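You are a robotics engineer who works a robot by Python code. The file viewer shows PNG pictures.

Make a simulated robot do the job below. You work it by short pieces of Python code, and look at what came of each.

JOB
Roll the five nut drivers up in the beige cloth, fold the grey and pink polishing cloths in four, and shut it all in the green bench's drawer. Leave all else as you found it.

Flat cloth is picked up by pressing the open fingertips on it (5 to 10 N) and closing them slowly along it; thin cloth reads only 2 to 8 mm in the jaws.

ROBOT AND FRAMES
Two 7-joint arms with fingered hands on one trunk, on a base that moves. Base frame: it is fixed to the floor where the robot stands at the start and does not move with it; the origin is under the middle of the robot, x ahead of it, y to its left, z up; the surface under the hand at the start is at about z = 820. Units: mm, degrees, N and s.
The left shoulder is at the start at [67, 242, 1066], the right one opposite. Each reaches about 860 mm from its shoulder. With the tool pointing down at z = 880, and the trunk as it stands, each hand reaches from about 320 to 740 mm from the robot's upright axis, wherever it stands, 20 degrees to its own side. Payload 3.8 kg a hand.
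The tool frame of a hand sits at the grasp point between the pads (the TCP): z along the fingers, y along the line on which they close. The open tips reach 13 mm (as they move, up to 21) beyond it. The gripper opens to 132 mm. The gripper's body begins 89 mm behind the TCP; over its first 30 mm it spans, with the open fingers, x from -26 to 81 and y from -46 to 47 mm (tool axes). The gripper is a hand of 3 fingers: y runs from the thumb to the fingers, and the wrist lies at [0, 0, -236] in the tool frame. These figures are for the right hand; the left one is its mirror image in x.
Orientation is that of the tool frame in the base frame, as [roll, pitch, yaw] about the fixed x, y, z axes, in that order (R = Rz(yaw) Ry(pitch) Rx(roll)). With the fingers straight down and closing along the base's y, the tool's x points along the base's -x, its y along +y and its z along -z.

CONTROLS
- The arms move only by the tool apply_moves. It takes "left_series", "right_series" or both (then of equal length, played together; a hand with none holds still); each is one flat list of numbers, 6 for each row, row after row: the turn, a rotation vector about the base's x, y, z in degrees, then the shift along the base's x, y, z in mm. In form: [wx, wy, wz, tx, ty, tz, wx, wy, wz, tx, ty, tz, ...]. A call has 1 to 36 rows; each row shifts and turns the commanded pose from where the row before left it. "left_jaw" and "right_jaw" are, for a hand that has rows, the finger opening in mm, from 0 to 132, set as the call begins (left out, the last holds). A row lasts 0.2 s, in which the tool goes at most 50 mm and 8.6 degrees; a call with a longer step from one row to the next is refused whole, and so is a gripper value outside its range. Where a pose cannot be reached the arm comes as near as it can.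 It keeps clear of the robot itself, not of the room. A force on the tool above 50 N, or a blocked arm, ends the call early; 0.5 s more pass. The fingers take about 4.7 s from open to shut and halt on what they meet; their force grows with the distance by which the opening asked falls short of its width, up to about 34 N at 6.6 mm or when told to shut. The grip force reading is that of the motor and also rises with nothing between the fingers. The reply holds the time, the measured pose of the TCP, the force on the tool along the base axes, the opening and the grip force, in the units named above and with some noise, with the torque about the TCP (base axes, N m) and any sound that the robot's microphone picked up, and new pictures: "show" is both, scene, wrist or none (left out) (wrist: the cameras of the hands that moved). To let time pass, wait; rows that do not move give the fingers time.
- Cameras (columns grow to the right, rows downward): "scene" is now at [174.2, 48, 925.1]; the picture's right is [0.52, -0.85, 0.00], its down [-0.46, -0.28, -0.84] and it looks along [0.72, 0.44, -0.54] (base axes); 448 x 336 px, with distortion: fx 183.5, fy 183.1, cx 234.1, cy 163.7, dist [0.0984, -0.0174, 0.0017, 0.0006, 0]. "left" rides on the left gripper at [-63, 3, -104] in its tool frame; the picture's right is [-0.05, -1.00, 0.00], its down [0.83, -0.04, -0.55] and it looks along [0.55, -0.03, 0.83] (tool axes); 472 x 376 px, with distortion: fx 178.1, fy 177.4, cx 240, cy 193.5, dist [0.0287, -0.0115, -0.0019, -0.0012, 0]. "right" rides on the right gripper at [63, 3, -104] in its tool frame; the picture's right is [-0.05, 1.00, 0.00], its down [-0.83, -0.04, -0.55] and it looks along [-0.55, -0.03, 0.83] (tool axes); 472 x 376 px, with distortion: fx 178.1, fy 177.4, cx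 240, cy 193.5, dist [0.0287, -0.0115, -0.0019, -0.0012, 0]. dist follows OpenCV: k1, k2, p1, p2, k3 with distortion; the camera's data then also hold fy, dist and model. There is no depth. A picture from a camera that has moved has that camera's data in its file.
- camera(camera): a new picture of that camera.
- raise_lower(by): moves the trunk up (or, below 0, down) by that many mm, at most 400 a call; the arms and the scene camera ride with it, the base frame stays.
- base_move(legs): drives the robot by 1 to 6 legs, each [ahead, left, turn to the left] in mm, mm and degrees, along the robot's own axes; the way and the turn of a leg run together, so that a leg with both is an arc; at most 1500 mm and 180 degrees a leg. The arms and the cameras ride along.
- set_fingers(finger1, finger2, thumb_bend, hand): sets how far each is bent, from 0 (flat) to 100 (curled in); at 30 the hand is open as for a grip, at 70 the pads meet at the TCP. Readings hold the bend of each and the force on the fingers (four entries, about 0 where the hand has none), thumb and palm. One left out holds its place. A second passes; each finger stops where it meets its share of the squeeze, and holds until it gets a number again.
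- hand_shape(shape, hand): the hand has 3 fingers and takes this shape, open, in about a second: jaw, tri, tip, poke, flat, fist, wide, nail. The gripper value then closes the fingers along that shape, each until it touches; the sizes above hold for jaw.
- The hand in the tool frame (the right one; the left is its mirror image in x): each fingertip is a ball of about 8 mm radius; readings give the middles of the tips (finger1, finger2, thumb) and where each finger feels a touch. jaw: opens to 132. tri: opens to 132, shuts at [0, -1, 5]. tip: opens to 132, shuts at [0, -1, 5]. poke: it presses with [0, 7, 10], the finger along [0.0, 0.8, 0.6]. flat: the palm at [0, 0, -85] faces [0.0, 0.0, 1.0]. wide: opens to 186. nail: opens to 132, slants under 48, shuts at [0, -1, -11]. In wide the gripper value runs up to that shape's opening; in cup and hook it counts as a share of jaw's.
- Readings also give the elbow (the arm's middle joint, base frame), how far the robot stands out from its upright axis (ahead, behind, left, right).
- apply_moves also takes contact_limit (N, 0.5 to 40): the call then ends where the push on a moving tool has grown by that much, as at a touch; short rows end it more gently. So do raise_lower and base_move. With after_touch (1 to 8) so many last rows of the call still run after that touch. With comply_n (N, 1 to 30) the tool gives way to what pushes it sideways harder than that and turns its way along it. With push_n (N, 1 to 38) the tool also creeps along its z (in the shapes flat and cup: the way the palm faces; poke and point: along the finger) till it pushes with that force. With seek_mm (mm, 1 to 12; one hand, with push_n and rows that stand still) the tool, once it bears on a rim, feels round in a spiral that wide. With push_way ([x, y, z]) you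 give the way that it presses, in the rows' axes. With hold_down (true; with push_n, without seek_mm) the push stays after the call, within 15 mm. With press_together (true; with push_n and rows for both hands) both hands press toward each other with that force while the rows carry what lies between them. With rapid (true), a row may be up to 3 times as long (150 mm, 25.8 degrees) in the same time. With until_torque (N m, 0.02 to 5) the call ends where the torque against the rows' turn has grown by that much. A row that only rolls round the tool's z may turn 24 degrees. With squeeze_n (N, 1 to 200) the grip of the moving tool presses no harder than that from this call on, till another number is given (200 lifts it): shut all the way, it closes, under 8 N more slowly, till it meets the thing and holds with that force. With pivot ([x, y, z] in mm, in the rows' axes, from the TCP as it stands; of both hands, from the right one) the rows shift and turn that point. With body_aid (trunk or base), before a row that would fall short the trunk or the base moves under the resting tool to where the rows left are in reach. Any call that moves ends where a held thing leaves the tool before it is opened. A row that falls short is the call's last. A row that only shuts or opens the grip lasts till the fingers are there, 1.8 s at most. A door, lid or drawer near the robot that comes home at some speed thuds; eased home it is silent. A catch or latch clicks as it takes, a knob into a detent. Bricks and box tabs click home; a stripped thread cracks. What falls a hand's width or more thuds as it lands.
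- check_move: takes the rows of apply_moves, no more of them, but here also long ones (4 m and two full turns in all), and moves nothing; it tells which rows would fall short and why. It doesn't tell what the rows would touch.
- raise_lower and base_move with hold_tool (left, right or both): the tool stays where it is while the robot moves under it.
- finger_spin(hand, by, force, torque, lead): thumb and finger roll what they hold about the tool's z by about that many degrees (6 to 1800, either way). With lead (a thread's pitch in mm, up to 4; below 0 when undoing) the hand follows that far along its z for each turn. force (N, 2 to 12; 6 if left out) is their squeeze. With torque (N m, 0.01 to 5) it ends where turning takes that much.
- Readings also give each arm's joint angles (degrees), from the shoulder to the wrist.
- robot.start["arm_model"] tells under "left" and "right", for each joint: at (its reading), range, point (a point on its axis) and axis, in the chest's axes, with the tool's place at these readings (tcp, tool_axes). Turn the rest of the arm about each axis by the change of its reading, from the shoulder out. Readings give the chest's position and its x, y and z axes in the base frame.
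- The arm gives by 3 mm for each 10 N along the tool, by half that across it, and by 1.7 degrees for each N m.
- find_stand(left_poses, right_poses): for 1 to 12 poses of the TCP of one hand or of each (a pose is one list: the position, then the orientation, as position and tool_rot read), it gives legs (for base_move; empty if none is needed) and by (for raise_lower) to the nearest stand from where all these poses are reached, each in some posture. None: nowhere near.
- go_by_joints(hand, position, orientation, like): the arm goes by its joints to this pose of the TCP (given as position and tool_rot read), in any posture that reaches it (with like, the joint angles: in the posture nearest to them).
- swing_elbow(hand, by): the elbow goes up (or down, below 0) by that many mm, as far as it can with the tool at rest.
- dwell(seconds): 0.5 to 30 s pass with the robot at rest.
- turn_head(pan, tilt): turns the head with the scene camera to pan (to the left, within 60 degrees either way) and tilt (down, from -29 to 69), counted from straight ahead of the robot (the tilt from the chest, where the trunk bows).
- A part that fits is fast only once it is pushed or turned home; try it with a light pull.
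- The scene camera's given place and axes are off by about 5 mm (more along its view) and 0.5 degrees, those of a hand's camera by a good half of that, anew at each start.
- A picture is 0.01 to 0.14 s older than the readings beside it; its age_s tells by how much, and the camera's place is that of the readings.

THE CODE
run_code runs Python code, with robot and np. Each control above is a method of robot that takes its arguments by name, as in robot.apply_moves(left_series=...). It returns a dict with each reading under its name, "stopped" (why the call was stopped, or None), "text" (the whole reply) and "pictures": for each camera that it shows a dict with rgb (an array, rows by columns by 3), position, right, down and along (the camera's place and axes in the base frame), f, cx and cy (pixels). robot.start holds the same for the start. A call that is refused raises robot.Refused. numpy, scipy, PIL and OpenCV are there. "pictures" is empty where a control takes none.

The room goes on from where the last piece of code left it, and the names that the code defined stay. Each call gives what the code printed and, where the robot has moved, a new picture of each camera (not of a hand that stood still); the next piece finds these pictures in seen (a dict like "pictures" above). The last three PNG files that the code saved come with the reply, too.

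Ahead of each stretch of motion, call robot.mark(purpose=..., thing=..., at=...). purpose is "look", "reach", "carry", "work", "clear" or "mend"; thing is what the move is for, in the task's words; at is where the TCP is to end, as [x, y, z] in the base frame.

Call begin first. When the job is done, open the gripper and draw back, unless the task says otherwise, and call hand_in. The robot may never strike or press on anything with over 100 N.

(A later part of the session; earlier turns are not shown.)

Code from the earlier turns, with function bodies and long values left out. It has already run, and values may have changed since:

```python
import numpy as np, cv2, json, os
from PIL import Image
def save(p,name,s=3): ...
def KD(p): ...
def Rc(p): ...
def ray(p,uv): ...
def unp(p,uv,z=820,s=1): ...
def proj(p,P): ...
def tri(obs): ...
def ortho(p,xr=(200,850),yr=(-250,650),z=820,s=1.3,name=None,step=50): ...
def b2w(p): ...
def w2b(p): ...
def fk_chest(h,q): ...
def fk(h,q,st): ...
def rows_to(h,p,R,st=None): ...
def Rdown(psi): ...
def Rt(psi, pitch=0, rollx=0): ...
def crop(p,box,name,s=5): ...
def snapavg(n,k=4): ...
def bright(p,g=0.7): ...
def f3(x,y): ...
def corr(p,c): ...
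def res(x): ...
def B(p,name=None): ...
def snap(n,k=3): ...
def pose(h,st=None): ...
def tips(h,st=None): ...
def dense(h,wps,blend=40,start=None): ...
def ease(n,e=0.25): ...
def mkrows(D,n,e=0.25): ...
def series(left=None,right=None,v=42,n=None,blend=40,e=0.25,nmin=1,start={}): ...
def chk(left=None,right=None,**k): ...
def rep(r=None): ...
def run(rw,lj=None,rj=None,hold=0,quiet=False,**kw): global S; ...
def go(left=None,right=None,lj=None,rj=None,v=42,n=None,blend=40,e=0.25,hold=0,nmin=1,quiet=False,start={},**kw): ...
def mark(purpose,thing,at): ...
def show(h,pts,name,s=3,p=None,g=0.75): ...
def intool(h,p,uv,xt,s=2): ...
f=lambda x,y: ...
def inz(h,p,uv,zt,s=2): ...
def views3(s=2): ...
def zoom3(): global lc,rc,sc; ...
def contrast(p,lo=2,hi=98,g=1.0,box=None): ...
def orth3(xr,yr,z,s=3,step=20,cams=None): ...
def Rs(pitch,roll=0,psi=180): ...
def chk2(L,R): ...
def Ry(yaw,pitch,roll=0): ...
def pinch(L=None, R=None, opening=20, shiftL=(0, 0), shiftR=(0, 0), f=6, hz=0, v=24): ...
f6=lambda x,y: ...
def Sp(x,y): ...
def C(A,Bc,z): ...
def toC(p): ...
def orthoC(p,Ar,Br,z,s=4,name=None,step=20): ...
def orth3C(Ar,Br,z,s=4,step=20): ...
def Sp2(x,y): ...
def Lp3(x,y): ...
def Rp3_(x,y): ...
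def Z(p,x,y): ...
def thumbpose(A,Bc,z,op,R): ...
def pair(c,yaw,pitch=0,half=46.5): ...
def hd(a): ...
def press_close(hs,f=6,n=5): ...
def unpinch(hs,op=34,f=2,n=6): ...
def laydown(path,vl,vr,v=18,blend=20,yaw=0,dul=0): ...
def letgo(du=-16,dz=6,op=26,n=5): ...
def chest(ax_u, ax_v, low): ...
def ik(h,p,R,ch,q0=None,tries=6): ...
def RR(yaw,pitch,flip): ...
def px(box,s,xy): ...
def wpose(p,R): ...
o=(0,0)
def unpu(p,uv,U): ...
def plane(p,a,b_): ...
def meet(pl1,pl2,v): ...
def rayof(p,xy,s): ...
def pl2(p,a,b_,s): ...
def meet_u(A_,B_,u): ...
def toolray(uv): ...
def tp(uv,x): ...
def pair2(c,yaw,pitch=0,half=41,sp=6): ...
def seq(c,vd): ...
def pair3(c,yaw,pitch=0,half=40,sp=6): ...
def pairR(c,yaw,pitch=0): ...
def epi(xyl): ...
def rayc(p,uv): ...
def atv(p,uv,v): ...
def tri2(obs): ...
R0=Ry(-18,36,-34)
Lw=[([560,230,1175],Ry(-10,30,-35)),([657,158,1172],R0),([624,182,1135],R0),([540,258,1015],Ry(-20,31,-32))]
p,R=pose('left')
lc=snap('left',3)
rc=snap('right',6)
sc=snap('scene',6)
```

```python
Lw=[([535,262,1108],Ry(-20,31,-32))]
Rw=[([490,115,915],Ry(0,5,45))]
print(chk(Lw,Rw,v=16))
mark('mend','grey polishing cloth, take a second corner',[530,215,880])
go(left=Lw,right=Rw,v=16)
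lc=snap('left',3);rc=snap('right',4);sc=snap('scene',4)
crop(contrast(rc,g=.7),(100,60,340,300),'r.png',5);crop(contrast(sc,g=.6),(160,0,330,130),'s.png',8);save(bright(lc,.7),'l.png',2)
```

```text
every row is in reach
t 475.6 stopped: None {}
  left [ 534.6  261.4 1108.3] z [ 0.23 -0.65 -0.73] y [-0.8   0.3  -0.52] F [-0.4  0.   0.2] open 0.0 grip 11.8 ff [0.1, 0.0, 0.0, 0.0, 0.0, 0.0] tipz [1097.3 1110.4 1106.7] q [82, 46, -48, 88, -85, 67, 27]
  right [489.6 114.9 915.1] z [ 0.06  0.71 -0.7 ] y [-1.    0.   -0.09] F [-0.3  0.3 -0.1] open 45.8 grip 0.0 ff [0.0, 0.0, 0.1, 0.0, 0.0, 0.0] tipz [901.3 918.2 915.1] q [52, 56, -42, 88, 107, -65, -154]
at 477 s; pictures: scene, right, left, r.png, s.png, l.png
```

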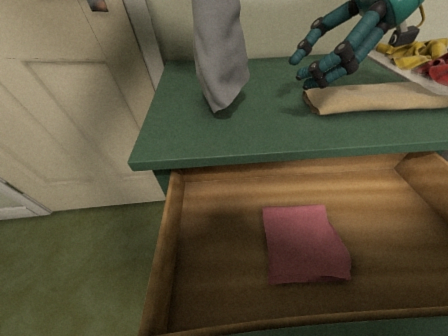

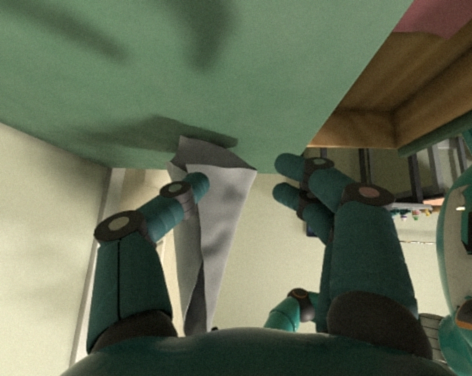

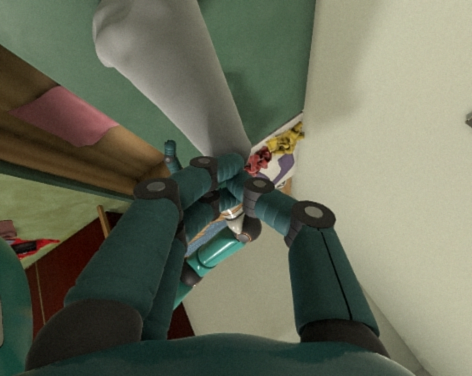

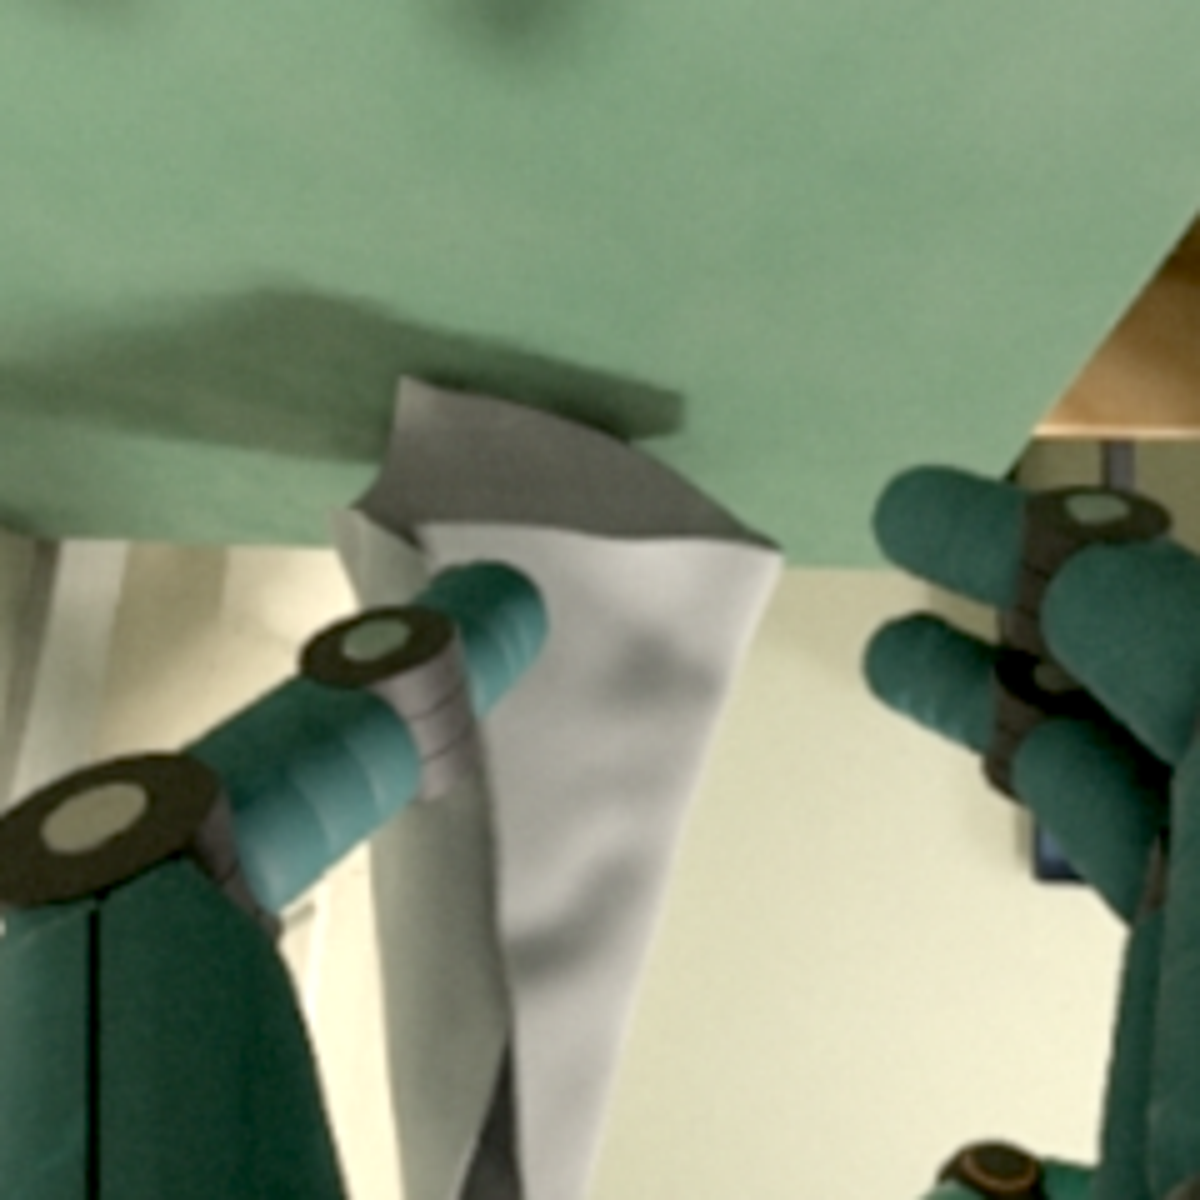

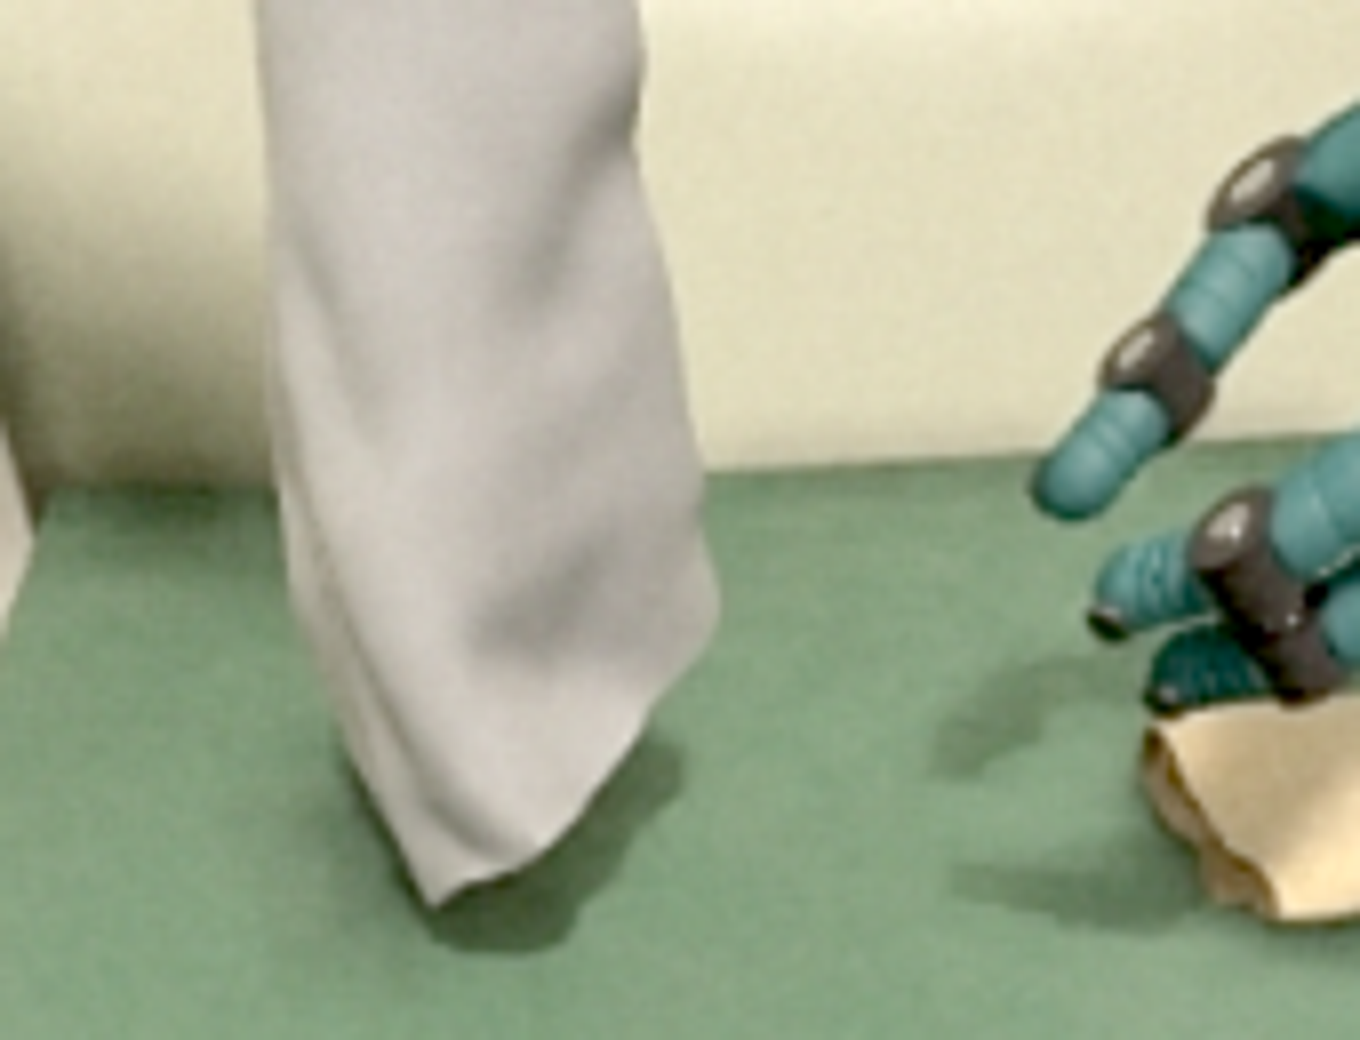

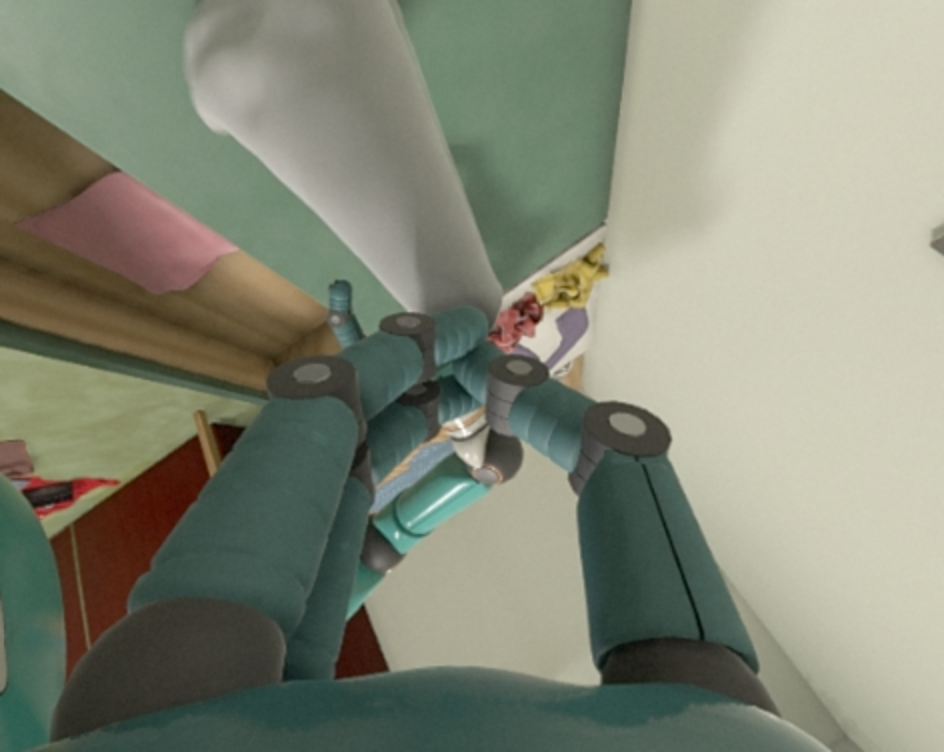

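```python
Lw=[([520,272,1060],Ry(-20,31,-32)),([478,305,995],Ry(-20,28,-34))]
mark('mend','grey polishing cloth, spread its side corners on the bench',[478,305,995])
go(left=Lw,v=16,blend=15)
lc=snap('left',3);rc=snap('right',4);sc=snap('scene',4)
crop(contrast(rc,g=.7),(60,40,340,300),'r.png',4);crop(contrast(sc,g=.6),(130,20,330,160),'s.png',7);save(bright(lc,.7),'l.png',2)
```

```text
t 479.8 stopped: None {}
  left [479.  305.7 994.8] z [ 0.17 -0.66 -0.73] y [-0.83  0.3  -0.47] F [-0.3  0.1  0.8] open 0.0 grip 12.6 ff [0.0, 0.0, 0.1, 0.0, 0.1, 0.0] tipz [983.3 997.5 993.1] q [65, 54, -49, 103, -88, 59, 26]
  right [489.7 114.8 915.3] z [ 0.06  0.71 -0.7 ] y [-1.    0.   -0.09] F [-0.5  0.1 -0.2] open 45.8 grip 0.1 ff [0.0, 0.0, 0.1, 0.0, 0.1, 0.1] tipz [901.5 918.4 915.3] q [52, 56, -42, 88, 106, -65, -154]
at 481 s; pictures: scene, left, r.png, s.png, l.png
```

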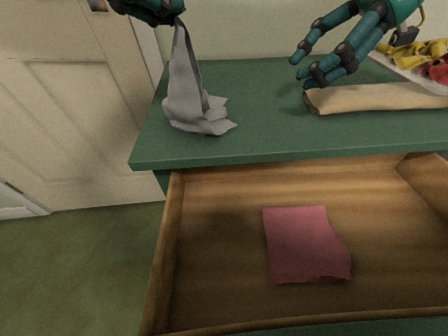

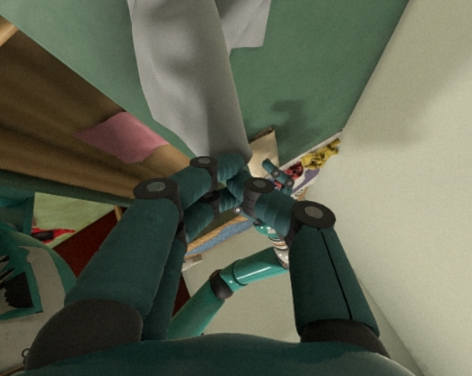

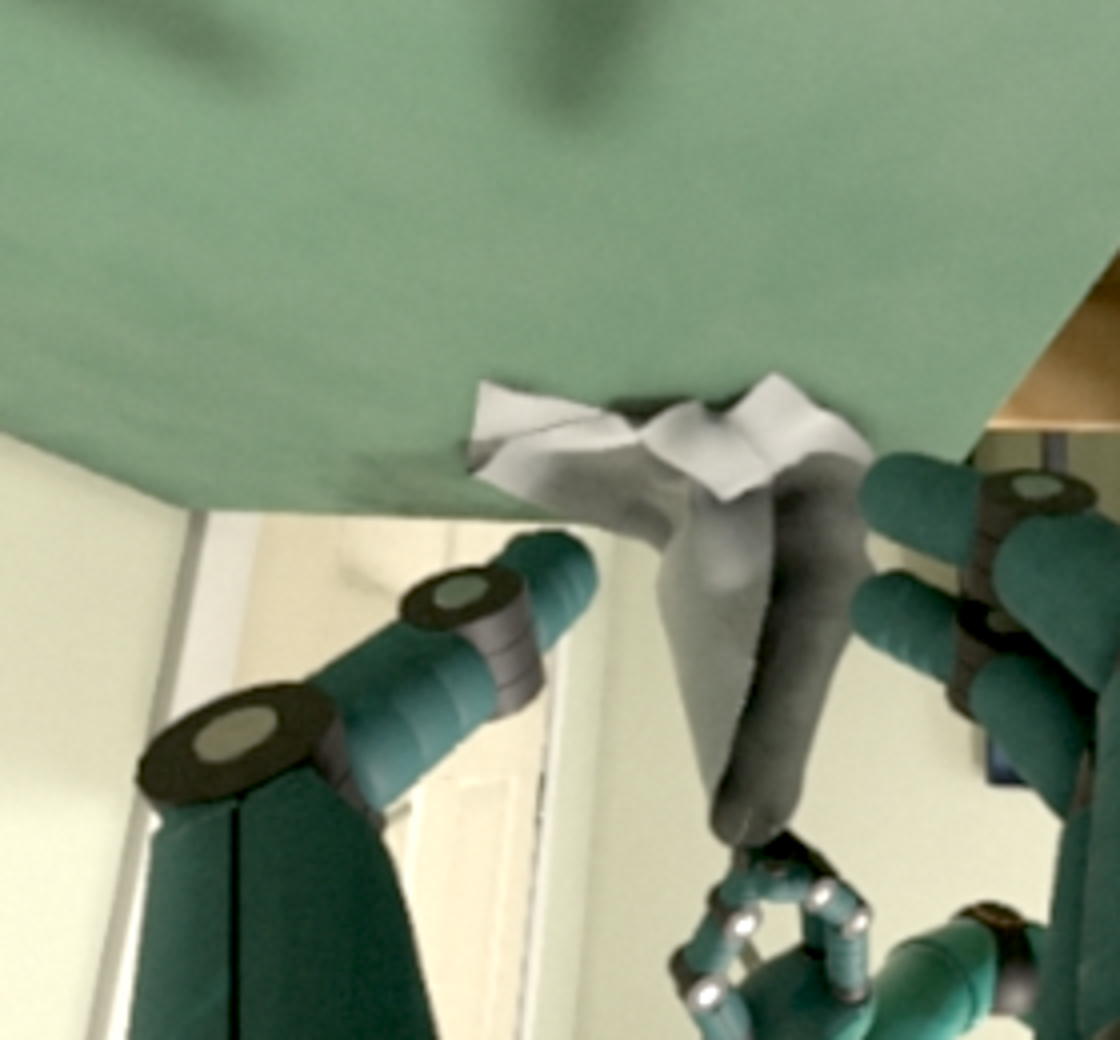

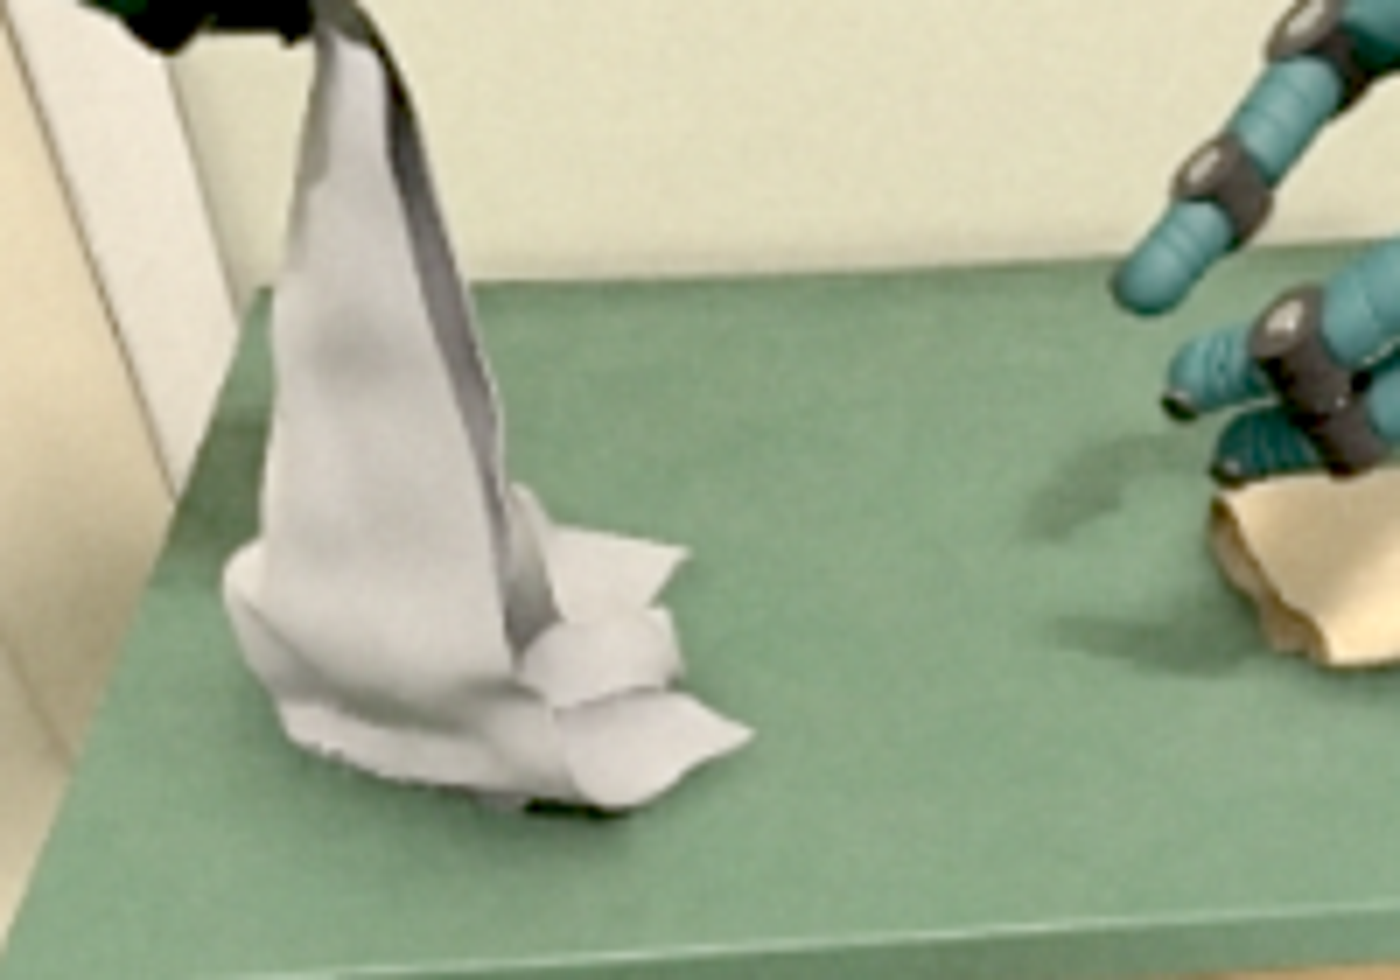

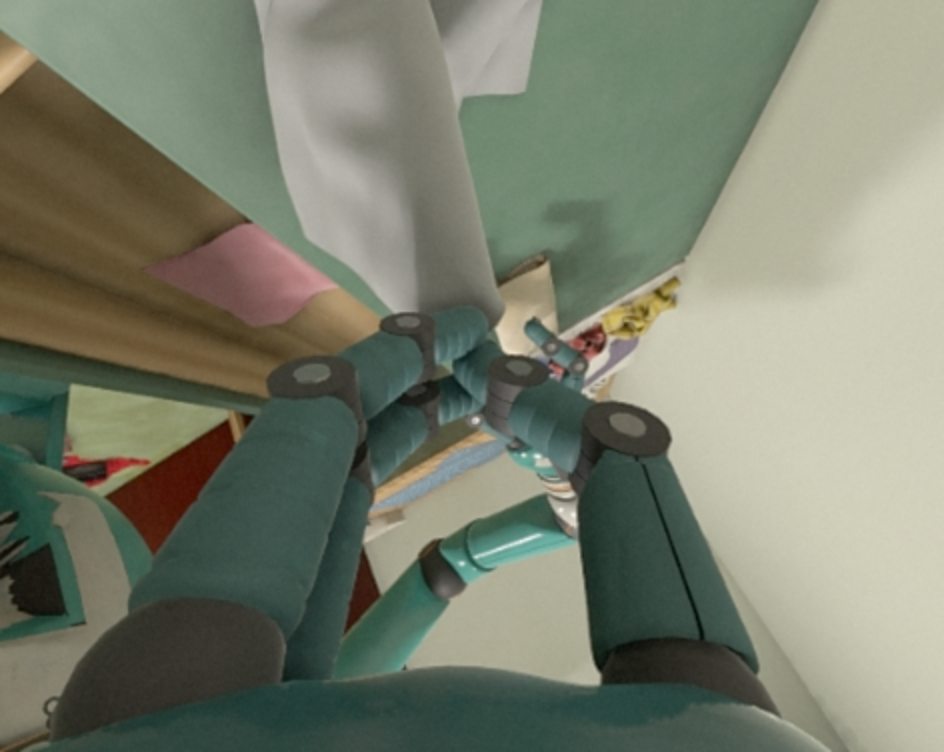

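```python
rc=snap('right',6);sc=snap('scene',6)
ortho(contrast(rc,g=.8),(420,630),(190,370),z=821,s=5,name='o_r.png',step=10);ortho(contrast(sc,g=.8),(420,630),(190,370),z=821,s=5,name='o_s.png',step=10)
br=(60,40);bs=(130,20)
for nm,a,b_ in (('near',(775,374),(755,735)),('far',(483,380),(690,550)),('mid tip',(725,500),(520,672)),('mid b',(700,403),(683,680)),('mid c',(640,435),(665,610)),('wall',(868,458),(620,805))):
    print(nm,tri2([(rc,px(br,4,a)),(sc,px(bs,7,b_))]))
crop(contrast(rc,g=.8),(170,120,290,200),'r.png',11)
```

```text
near (array([483. , 220.2, 816.1]), [0.9, 0.9])
far (array([588.9, 231.4, 816. ]), [1.3, 1.3])
mid tip (array([499.6, 286.9, 834. ]), [2.8, 2.8])
mid b (array([510. , 239.1, 817.7]), [1.0, 1.0])
mid c (array([531.8, 243.1, 828.8]), [0.3, 0.3])
wall (array([443.9, 260.5, 826.4]), [0.6, 0.6])
at 481 s; pictures: o_r.png, o_s.png, r.png
```

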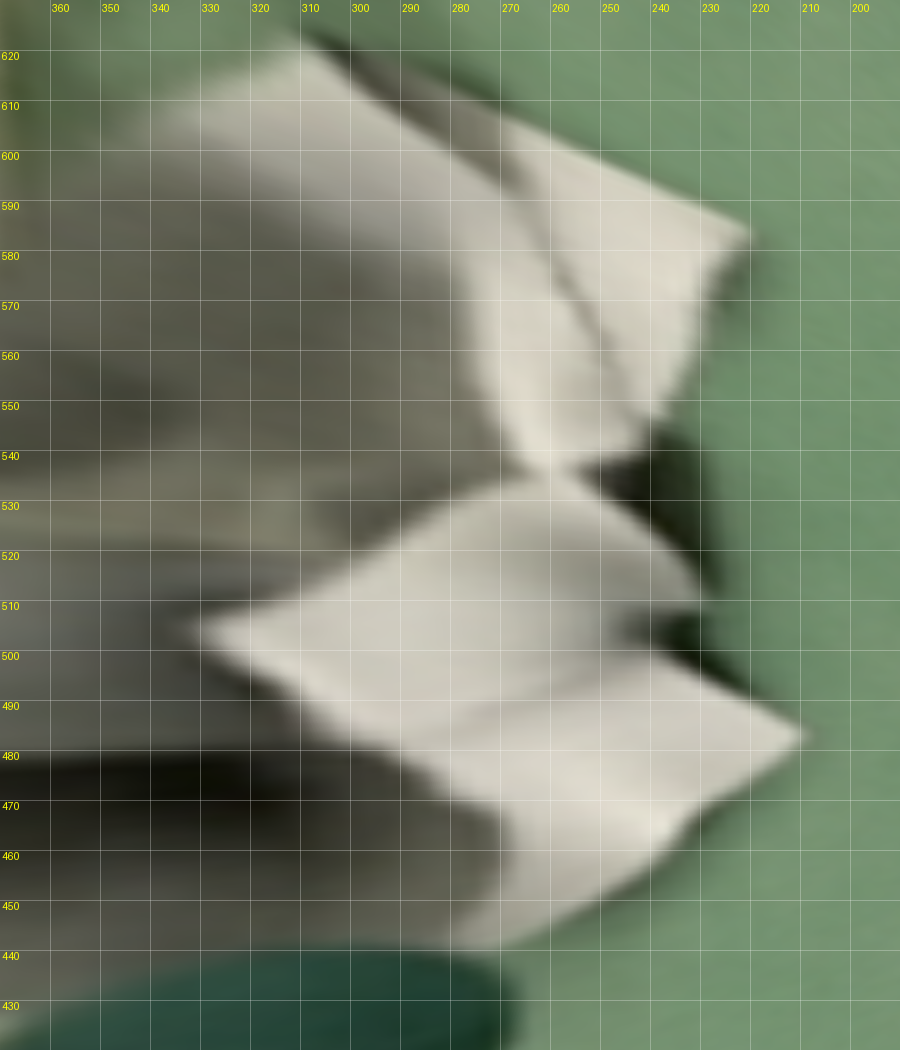

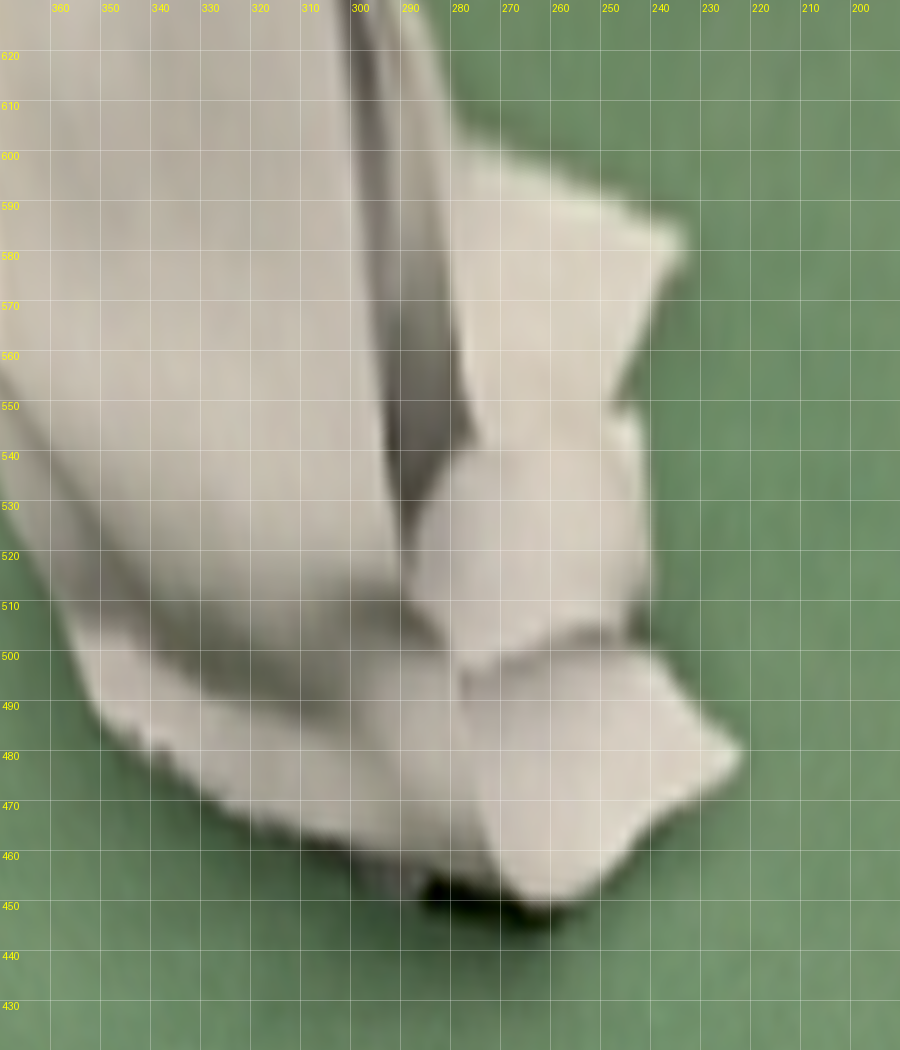

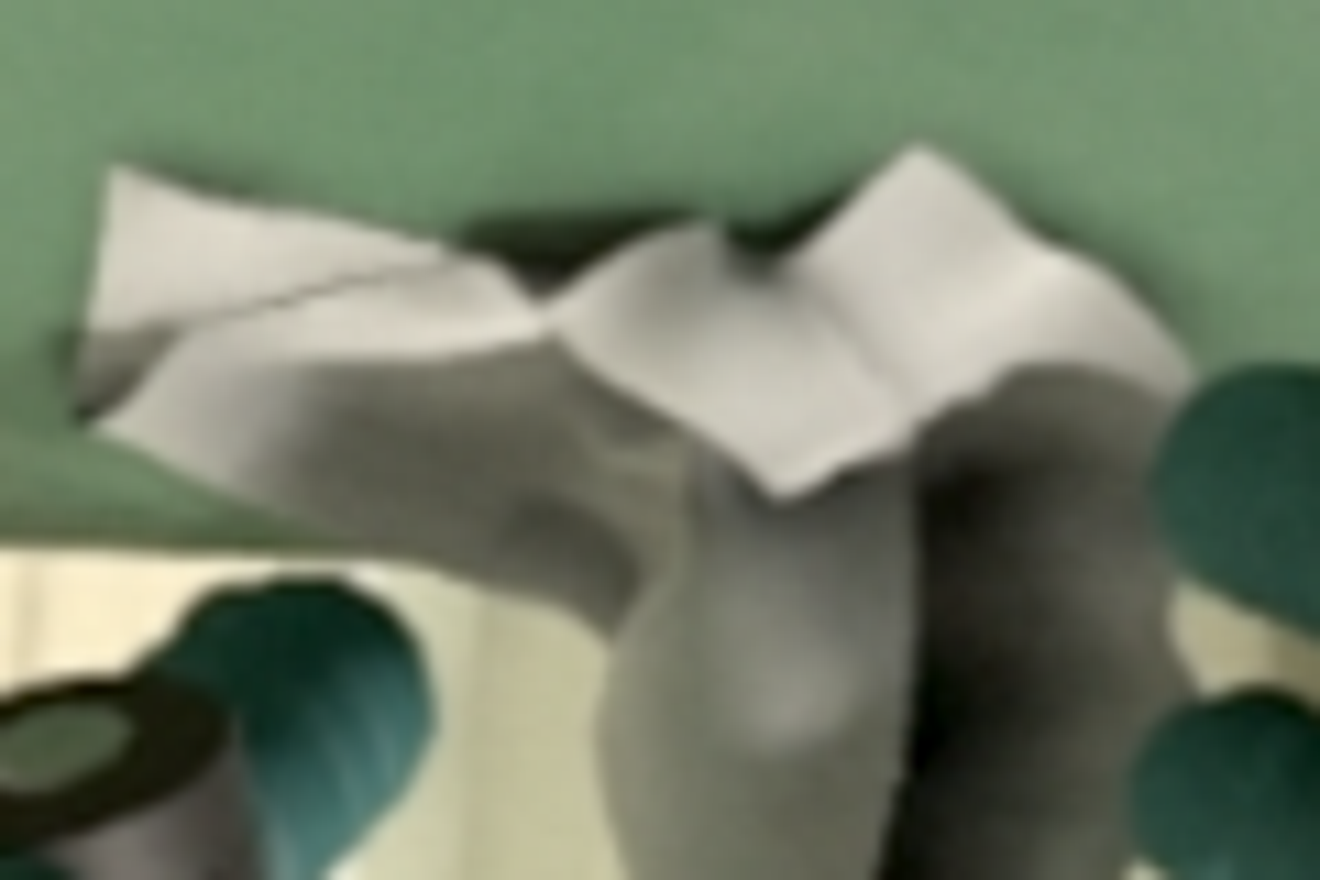

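```python
import inspect
rep()
```

```text
t 479.8 stopped: None {}
  left [479.  305.7 994.8] z [ 0.17 -0.66 -0.73] y [-0.83  0.3  -0.47] F [-0.3  0.1  0.8] open 0.0 grip 12.6 ff [0.0, 0.0, 0.1, 0.0, 0.1, 0.0] tipz [983.3 997.5 993.1] q [65, 54, -49, 103, -88, 59, 26]
  right [489.7 114.8 915.3] z [ 0.06  0.71 -0.7 ] y [-1.    0.   -0.09] F [-0.5  0.1 -0.2] open 45.8 grip 0.1 ff [0.0, 0.0, 0.1, 0.0, 0.1, 0.1] tipz [901.5 918.4 915.3] q [52, 56, -42, 88, 106, -65, -154]
at 481 s; pictures: none, as the robot has not moved
```

```python
lc=snap('left');rc=snap('right');sc=snap('scene')
for n,p in (('l',lc),('r',rc),('s',sc)):
    im=Image.fromarray(np.clip(contrast(p,g=.9)['rgb'],0,255).astype(np.uint8)).resize((p['rgb'].shape[1]*2,p['rgb'].shape[0]*2),Image.BICUBIC); im.save('v_'+n+'.png')
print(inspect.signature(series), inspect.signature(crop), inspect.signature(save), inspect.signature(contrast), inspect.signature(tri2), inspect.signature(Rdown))
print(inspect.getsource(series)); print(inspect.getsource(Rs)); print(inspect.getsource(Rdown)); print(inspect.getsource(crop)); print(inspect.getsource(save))
```

```text
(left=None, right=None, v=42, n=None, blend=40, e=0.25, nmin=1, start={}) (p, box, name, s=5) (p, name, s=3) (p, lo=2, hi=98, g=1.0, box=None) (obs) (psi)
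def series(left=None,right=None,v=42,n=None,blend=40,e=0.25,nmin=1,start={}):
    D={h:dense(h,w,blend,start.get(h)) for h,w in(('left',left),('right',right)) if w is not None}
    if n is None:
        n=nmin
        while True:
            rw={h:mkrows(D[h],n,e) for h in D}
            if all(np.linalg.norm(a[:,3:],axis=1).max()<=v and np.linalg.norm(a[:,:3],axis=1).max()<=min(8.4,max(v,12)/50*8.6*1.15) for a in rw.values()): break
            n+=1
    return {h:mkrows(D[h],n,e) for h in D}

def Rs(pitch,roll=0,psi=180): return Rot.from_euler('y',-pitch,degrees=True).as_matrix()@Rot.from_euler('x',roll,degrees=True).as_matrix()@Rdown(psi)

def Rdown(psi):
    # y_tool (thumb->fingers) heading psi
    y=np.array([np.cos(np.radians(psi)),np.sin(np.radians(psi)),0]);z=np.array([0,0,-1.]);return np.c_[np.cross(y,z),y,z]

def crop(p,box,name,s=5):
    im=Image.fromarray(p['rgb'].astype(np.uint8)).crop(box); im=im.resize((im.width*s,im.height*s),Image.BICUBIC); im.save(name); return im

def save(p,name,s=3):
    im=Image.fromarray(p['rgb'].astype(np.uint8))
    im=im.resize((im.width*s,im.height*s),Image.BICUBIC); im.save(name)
at 481 s; pictures: v_l.png, v_r.png, v_s.png
```

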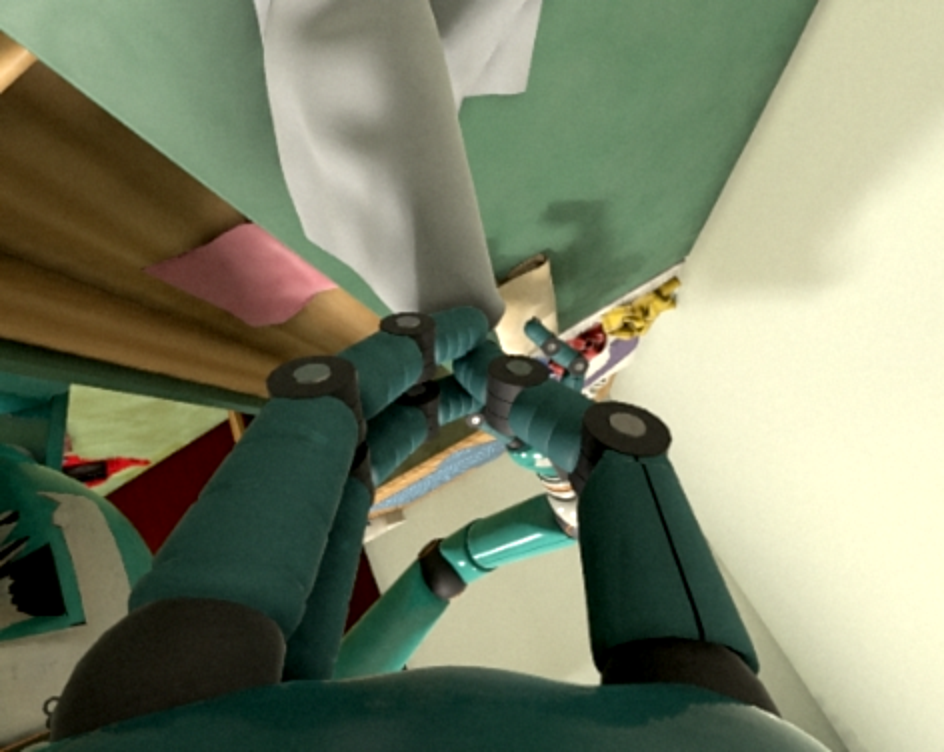

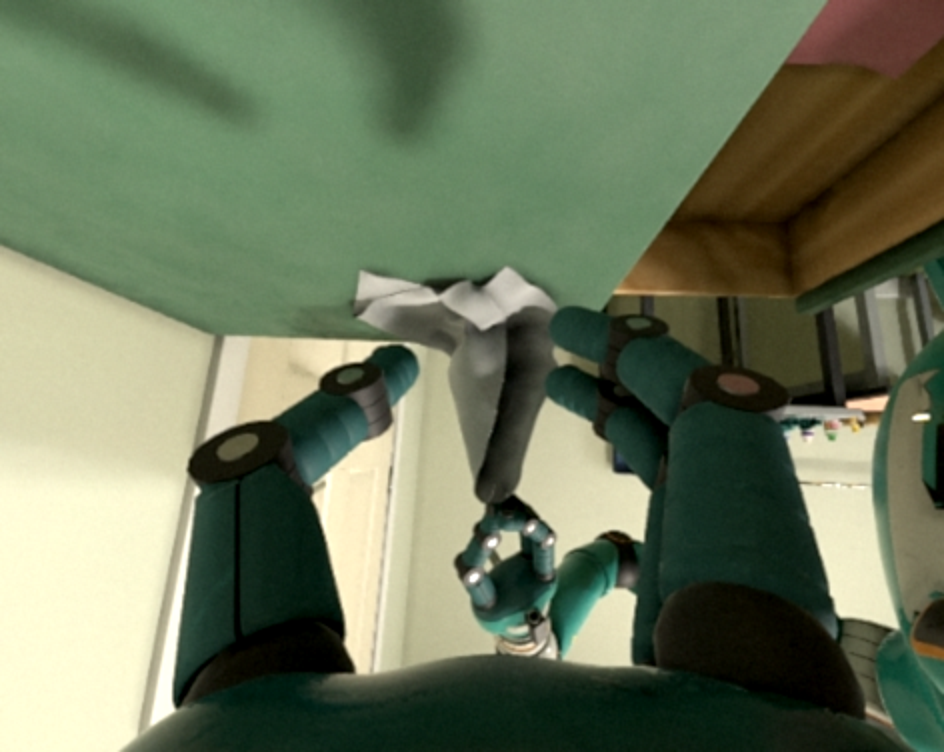

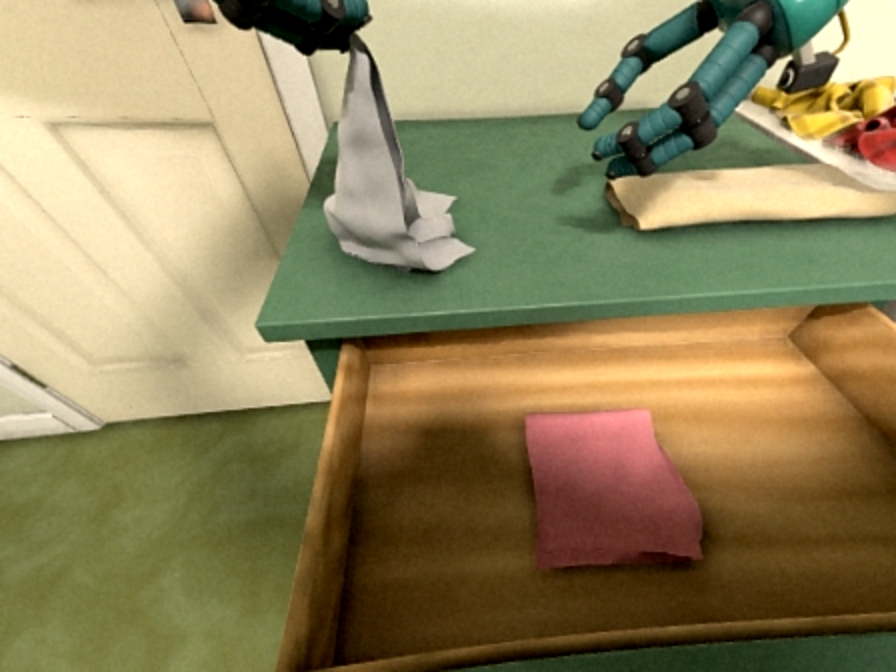

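```python
crop(contrast(sc,box=(150,10,250,145)),(150,10,250,145),'c_s.png',s=7)
crop(contrast(rc,box=(165,120,295,260)),(165,120,295,260),'c_r.png',s=7)
crop(contrast(lc,box=(115,0,285,170)),(115,0,285,170),'c_l.png',s=5)
```

```text
at 481 s; pictures: c_s.png, c_r.png, c_l.png
```

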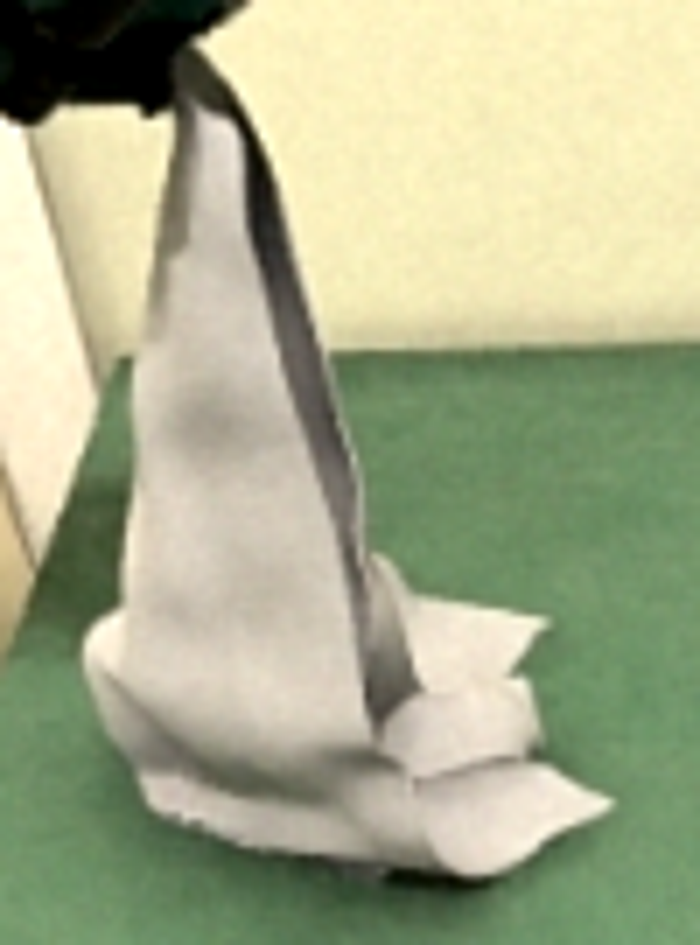

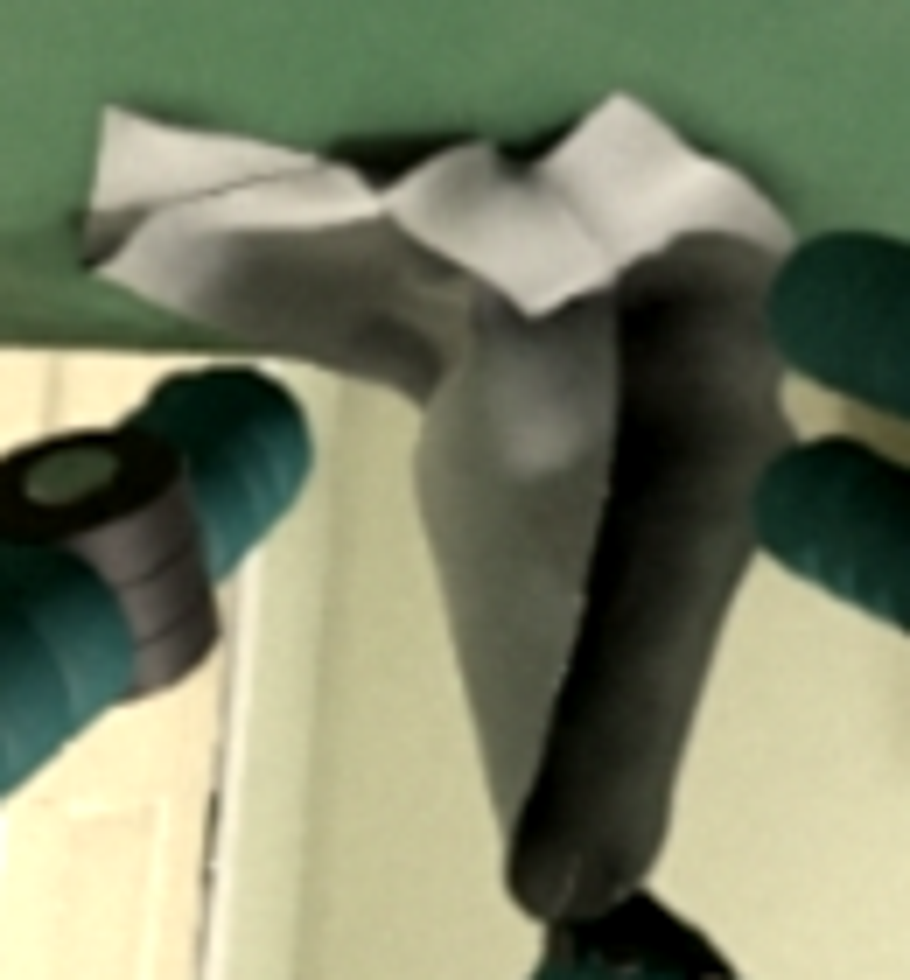

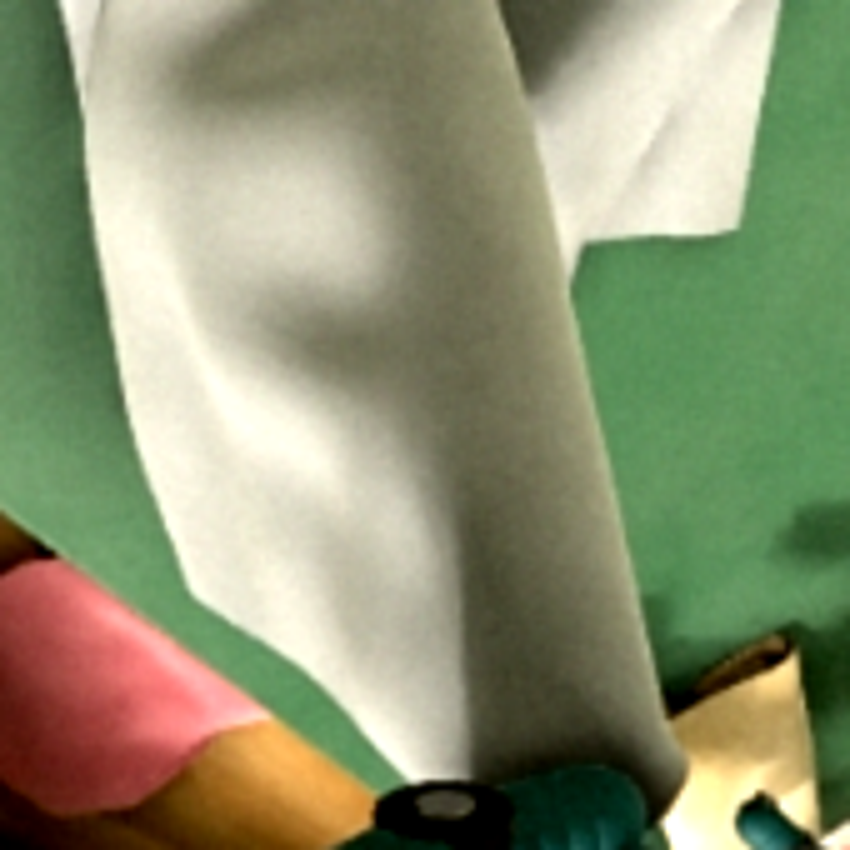

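```python
RL=pose('left')[1]
L=[([476,335,980],RL),([472,362,955],RL)]
R=[([485,180,905],Ry(-45,0,20)),([481,238,866],Ry(-85,-2.5,3))]
c=chk(L,R,v=22); print(c)
if c.startswith('every'):
    mark('reach','grey polishing cloth (second corner)',[481,246,833])
    go(left=L,right=R,rj=29,v=22)
    lc=snap('left');rc=snap('right');sc=snap('scene')
    save(contrast(rc,g=.9),'v_r.png',2); save(contrast(sc,g=.9),'v_s.png',2)
    ortho(contrast(rc,g=.9),(420,620),(170,380),z=821,s=4,name='o_r.png',step=20)
```

```text
every row is in reach
t 486.4 stopped: None {}
  left [471.1 361.6 955.3] z [ 0.17 -0.66 -0.73] y [-0.83  0.3  -0.47] F [-0.1 -0.3  0.3] open 0.0 grip 11.9 ff [0.1, 0.0, 0.0, 0.1, 0.0, 0.0] tipz [943.8 958.  953.6] q [57, 60, -47, 104, -84, 57, 17]
  right [481.6 238.8 865.7] z [ 0.05  0.05 -1.  ] y [-0.09  1.    0.04] F [-0.7  0.5 -0.1] open 27.6 grip 0.1 ff [0.1, 0.1, 0.0, 0.1, 0.0, 0.1] tipz [860.3 862.6 860.9] q [75, 27, -62, 80, 70, -89, -31]
at 486 s; pictures: scene, right, left, v_r.png, v_s.png, o_r.png
```

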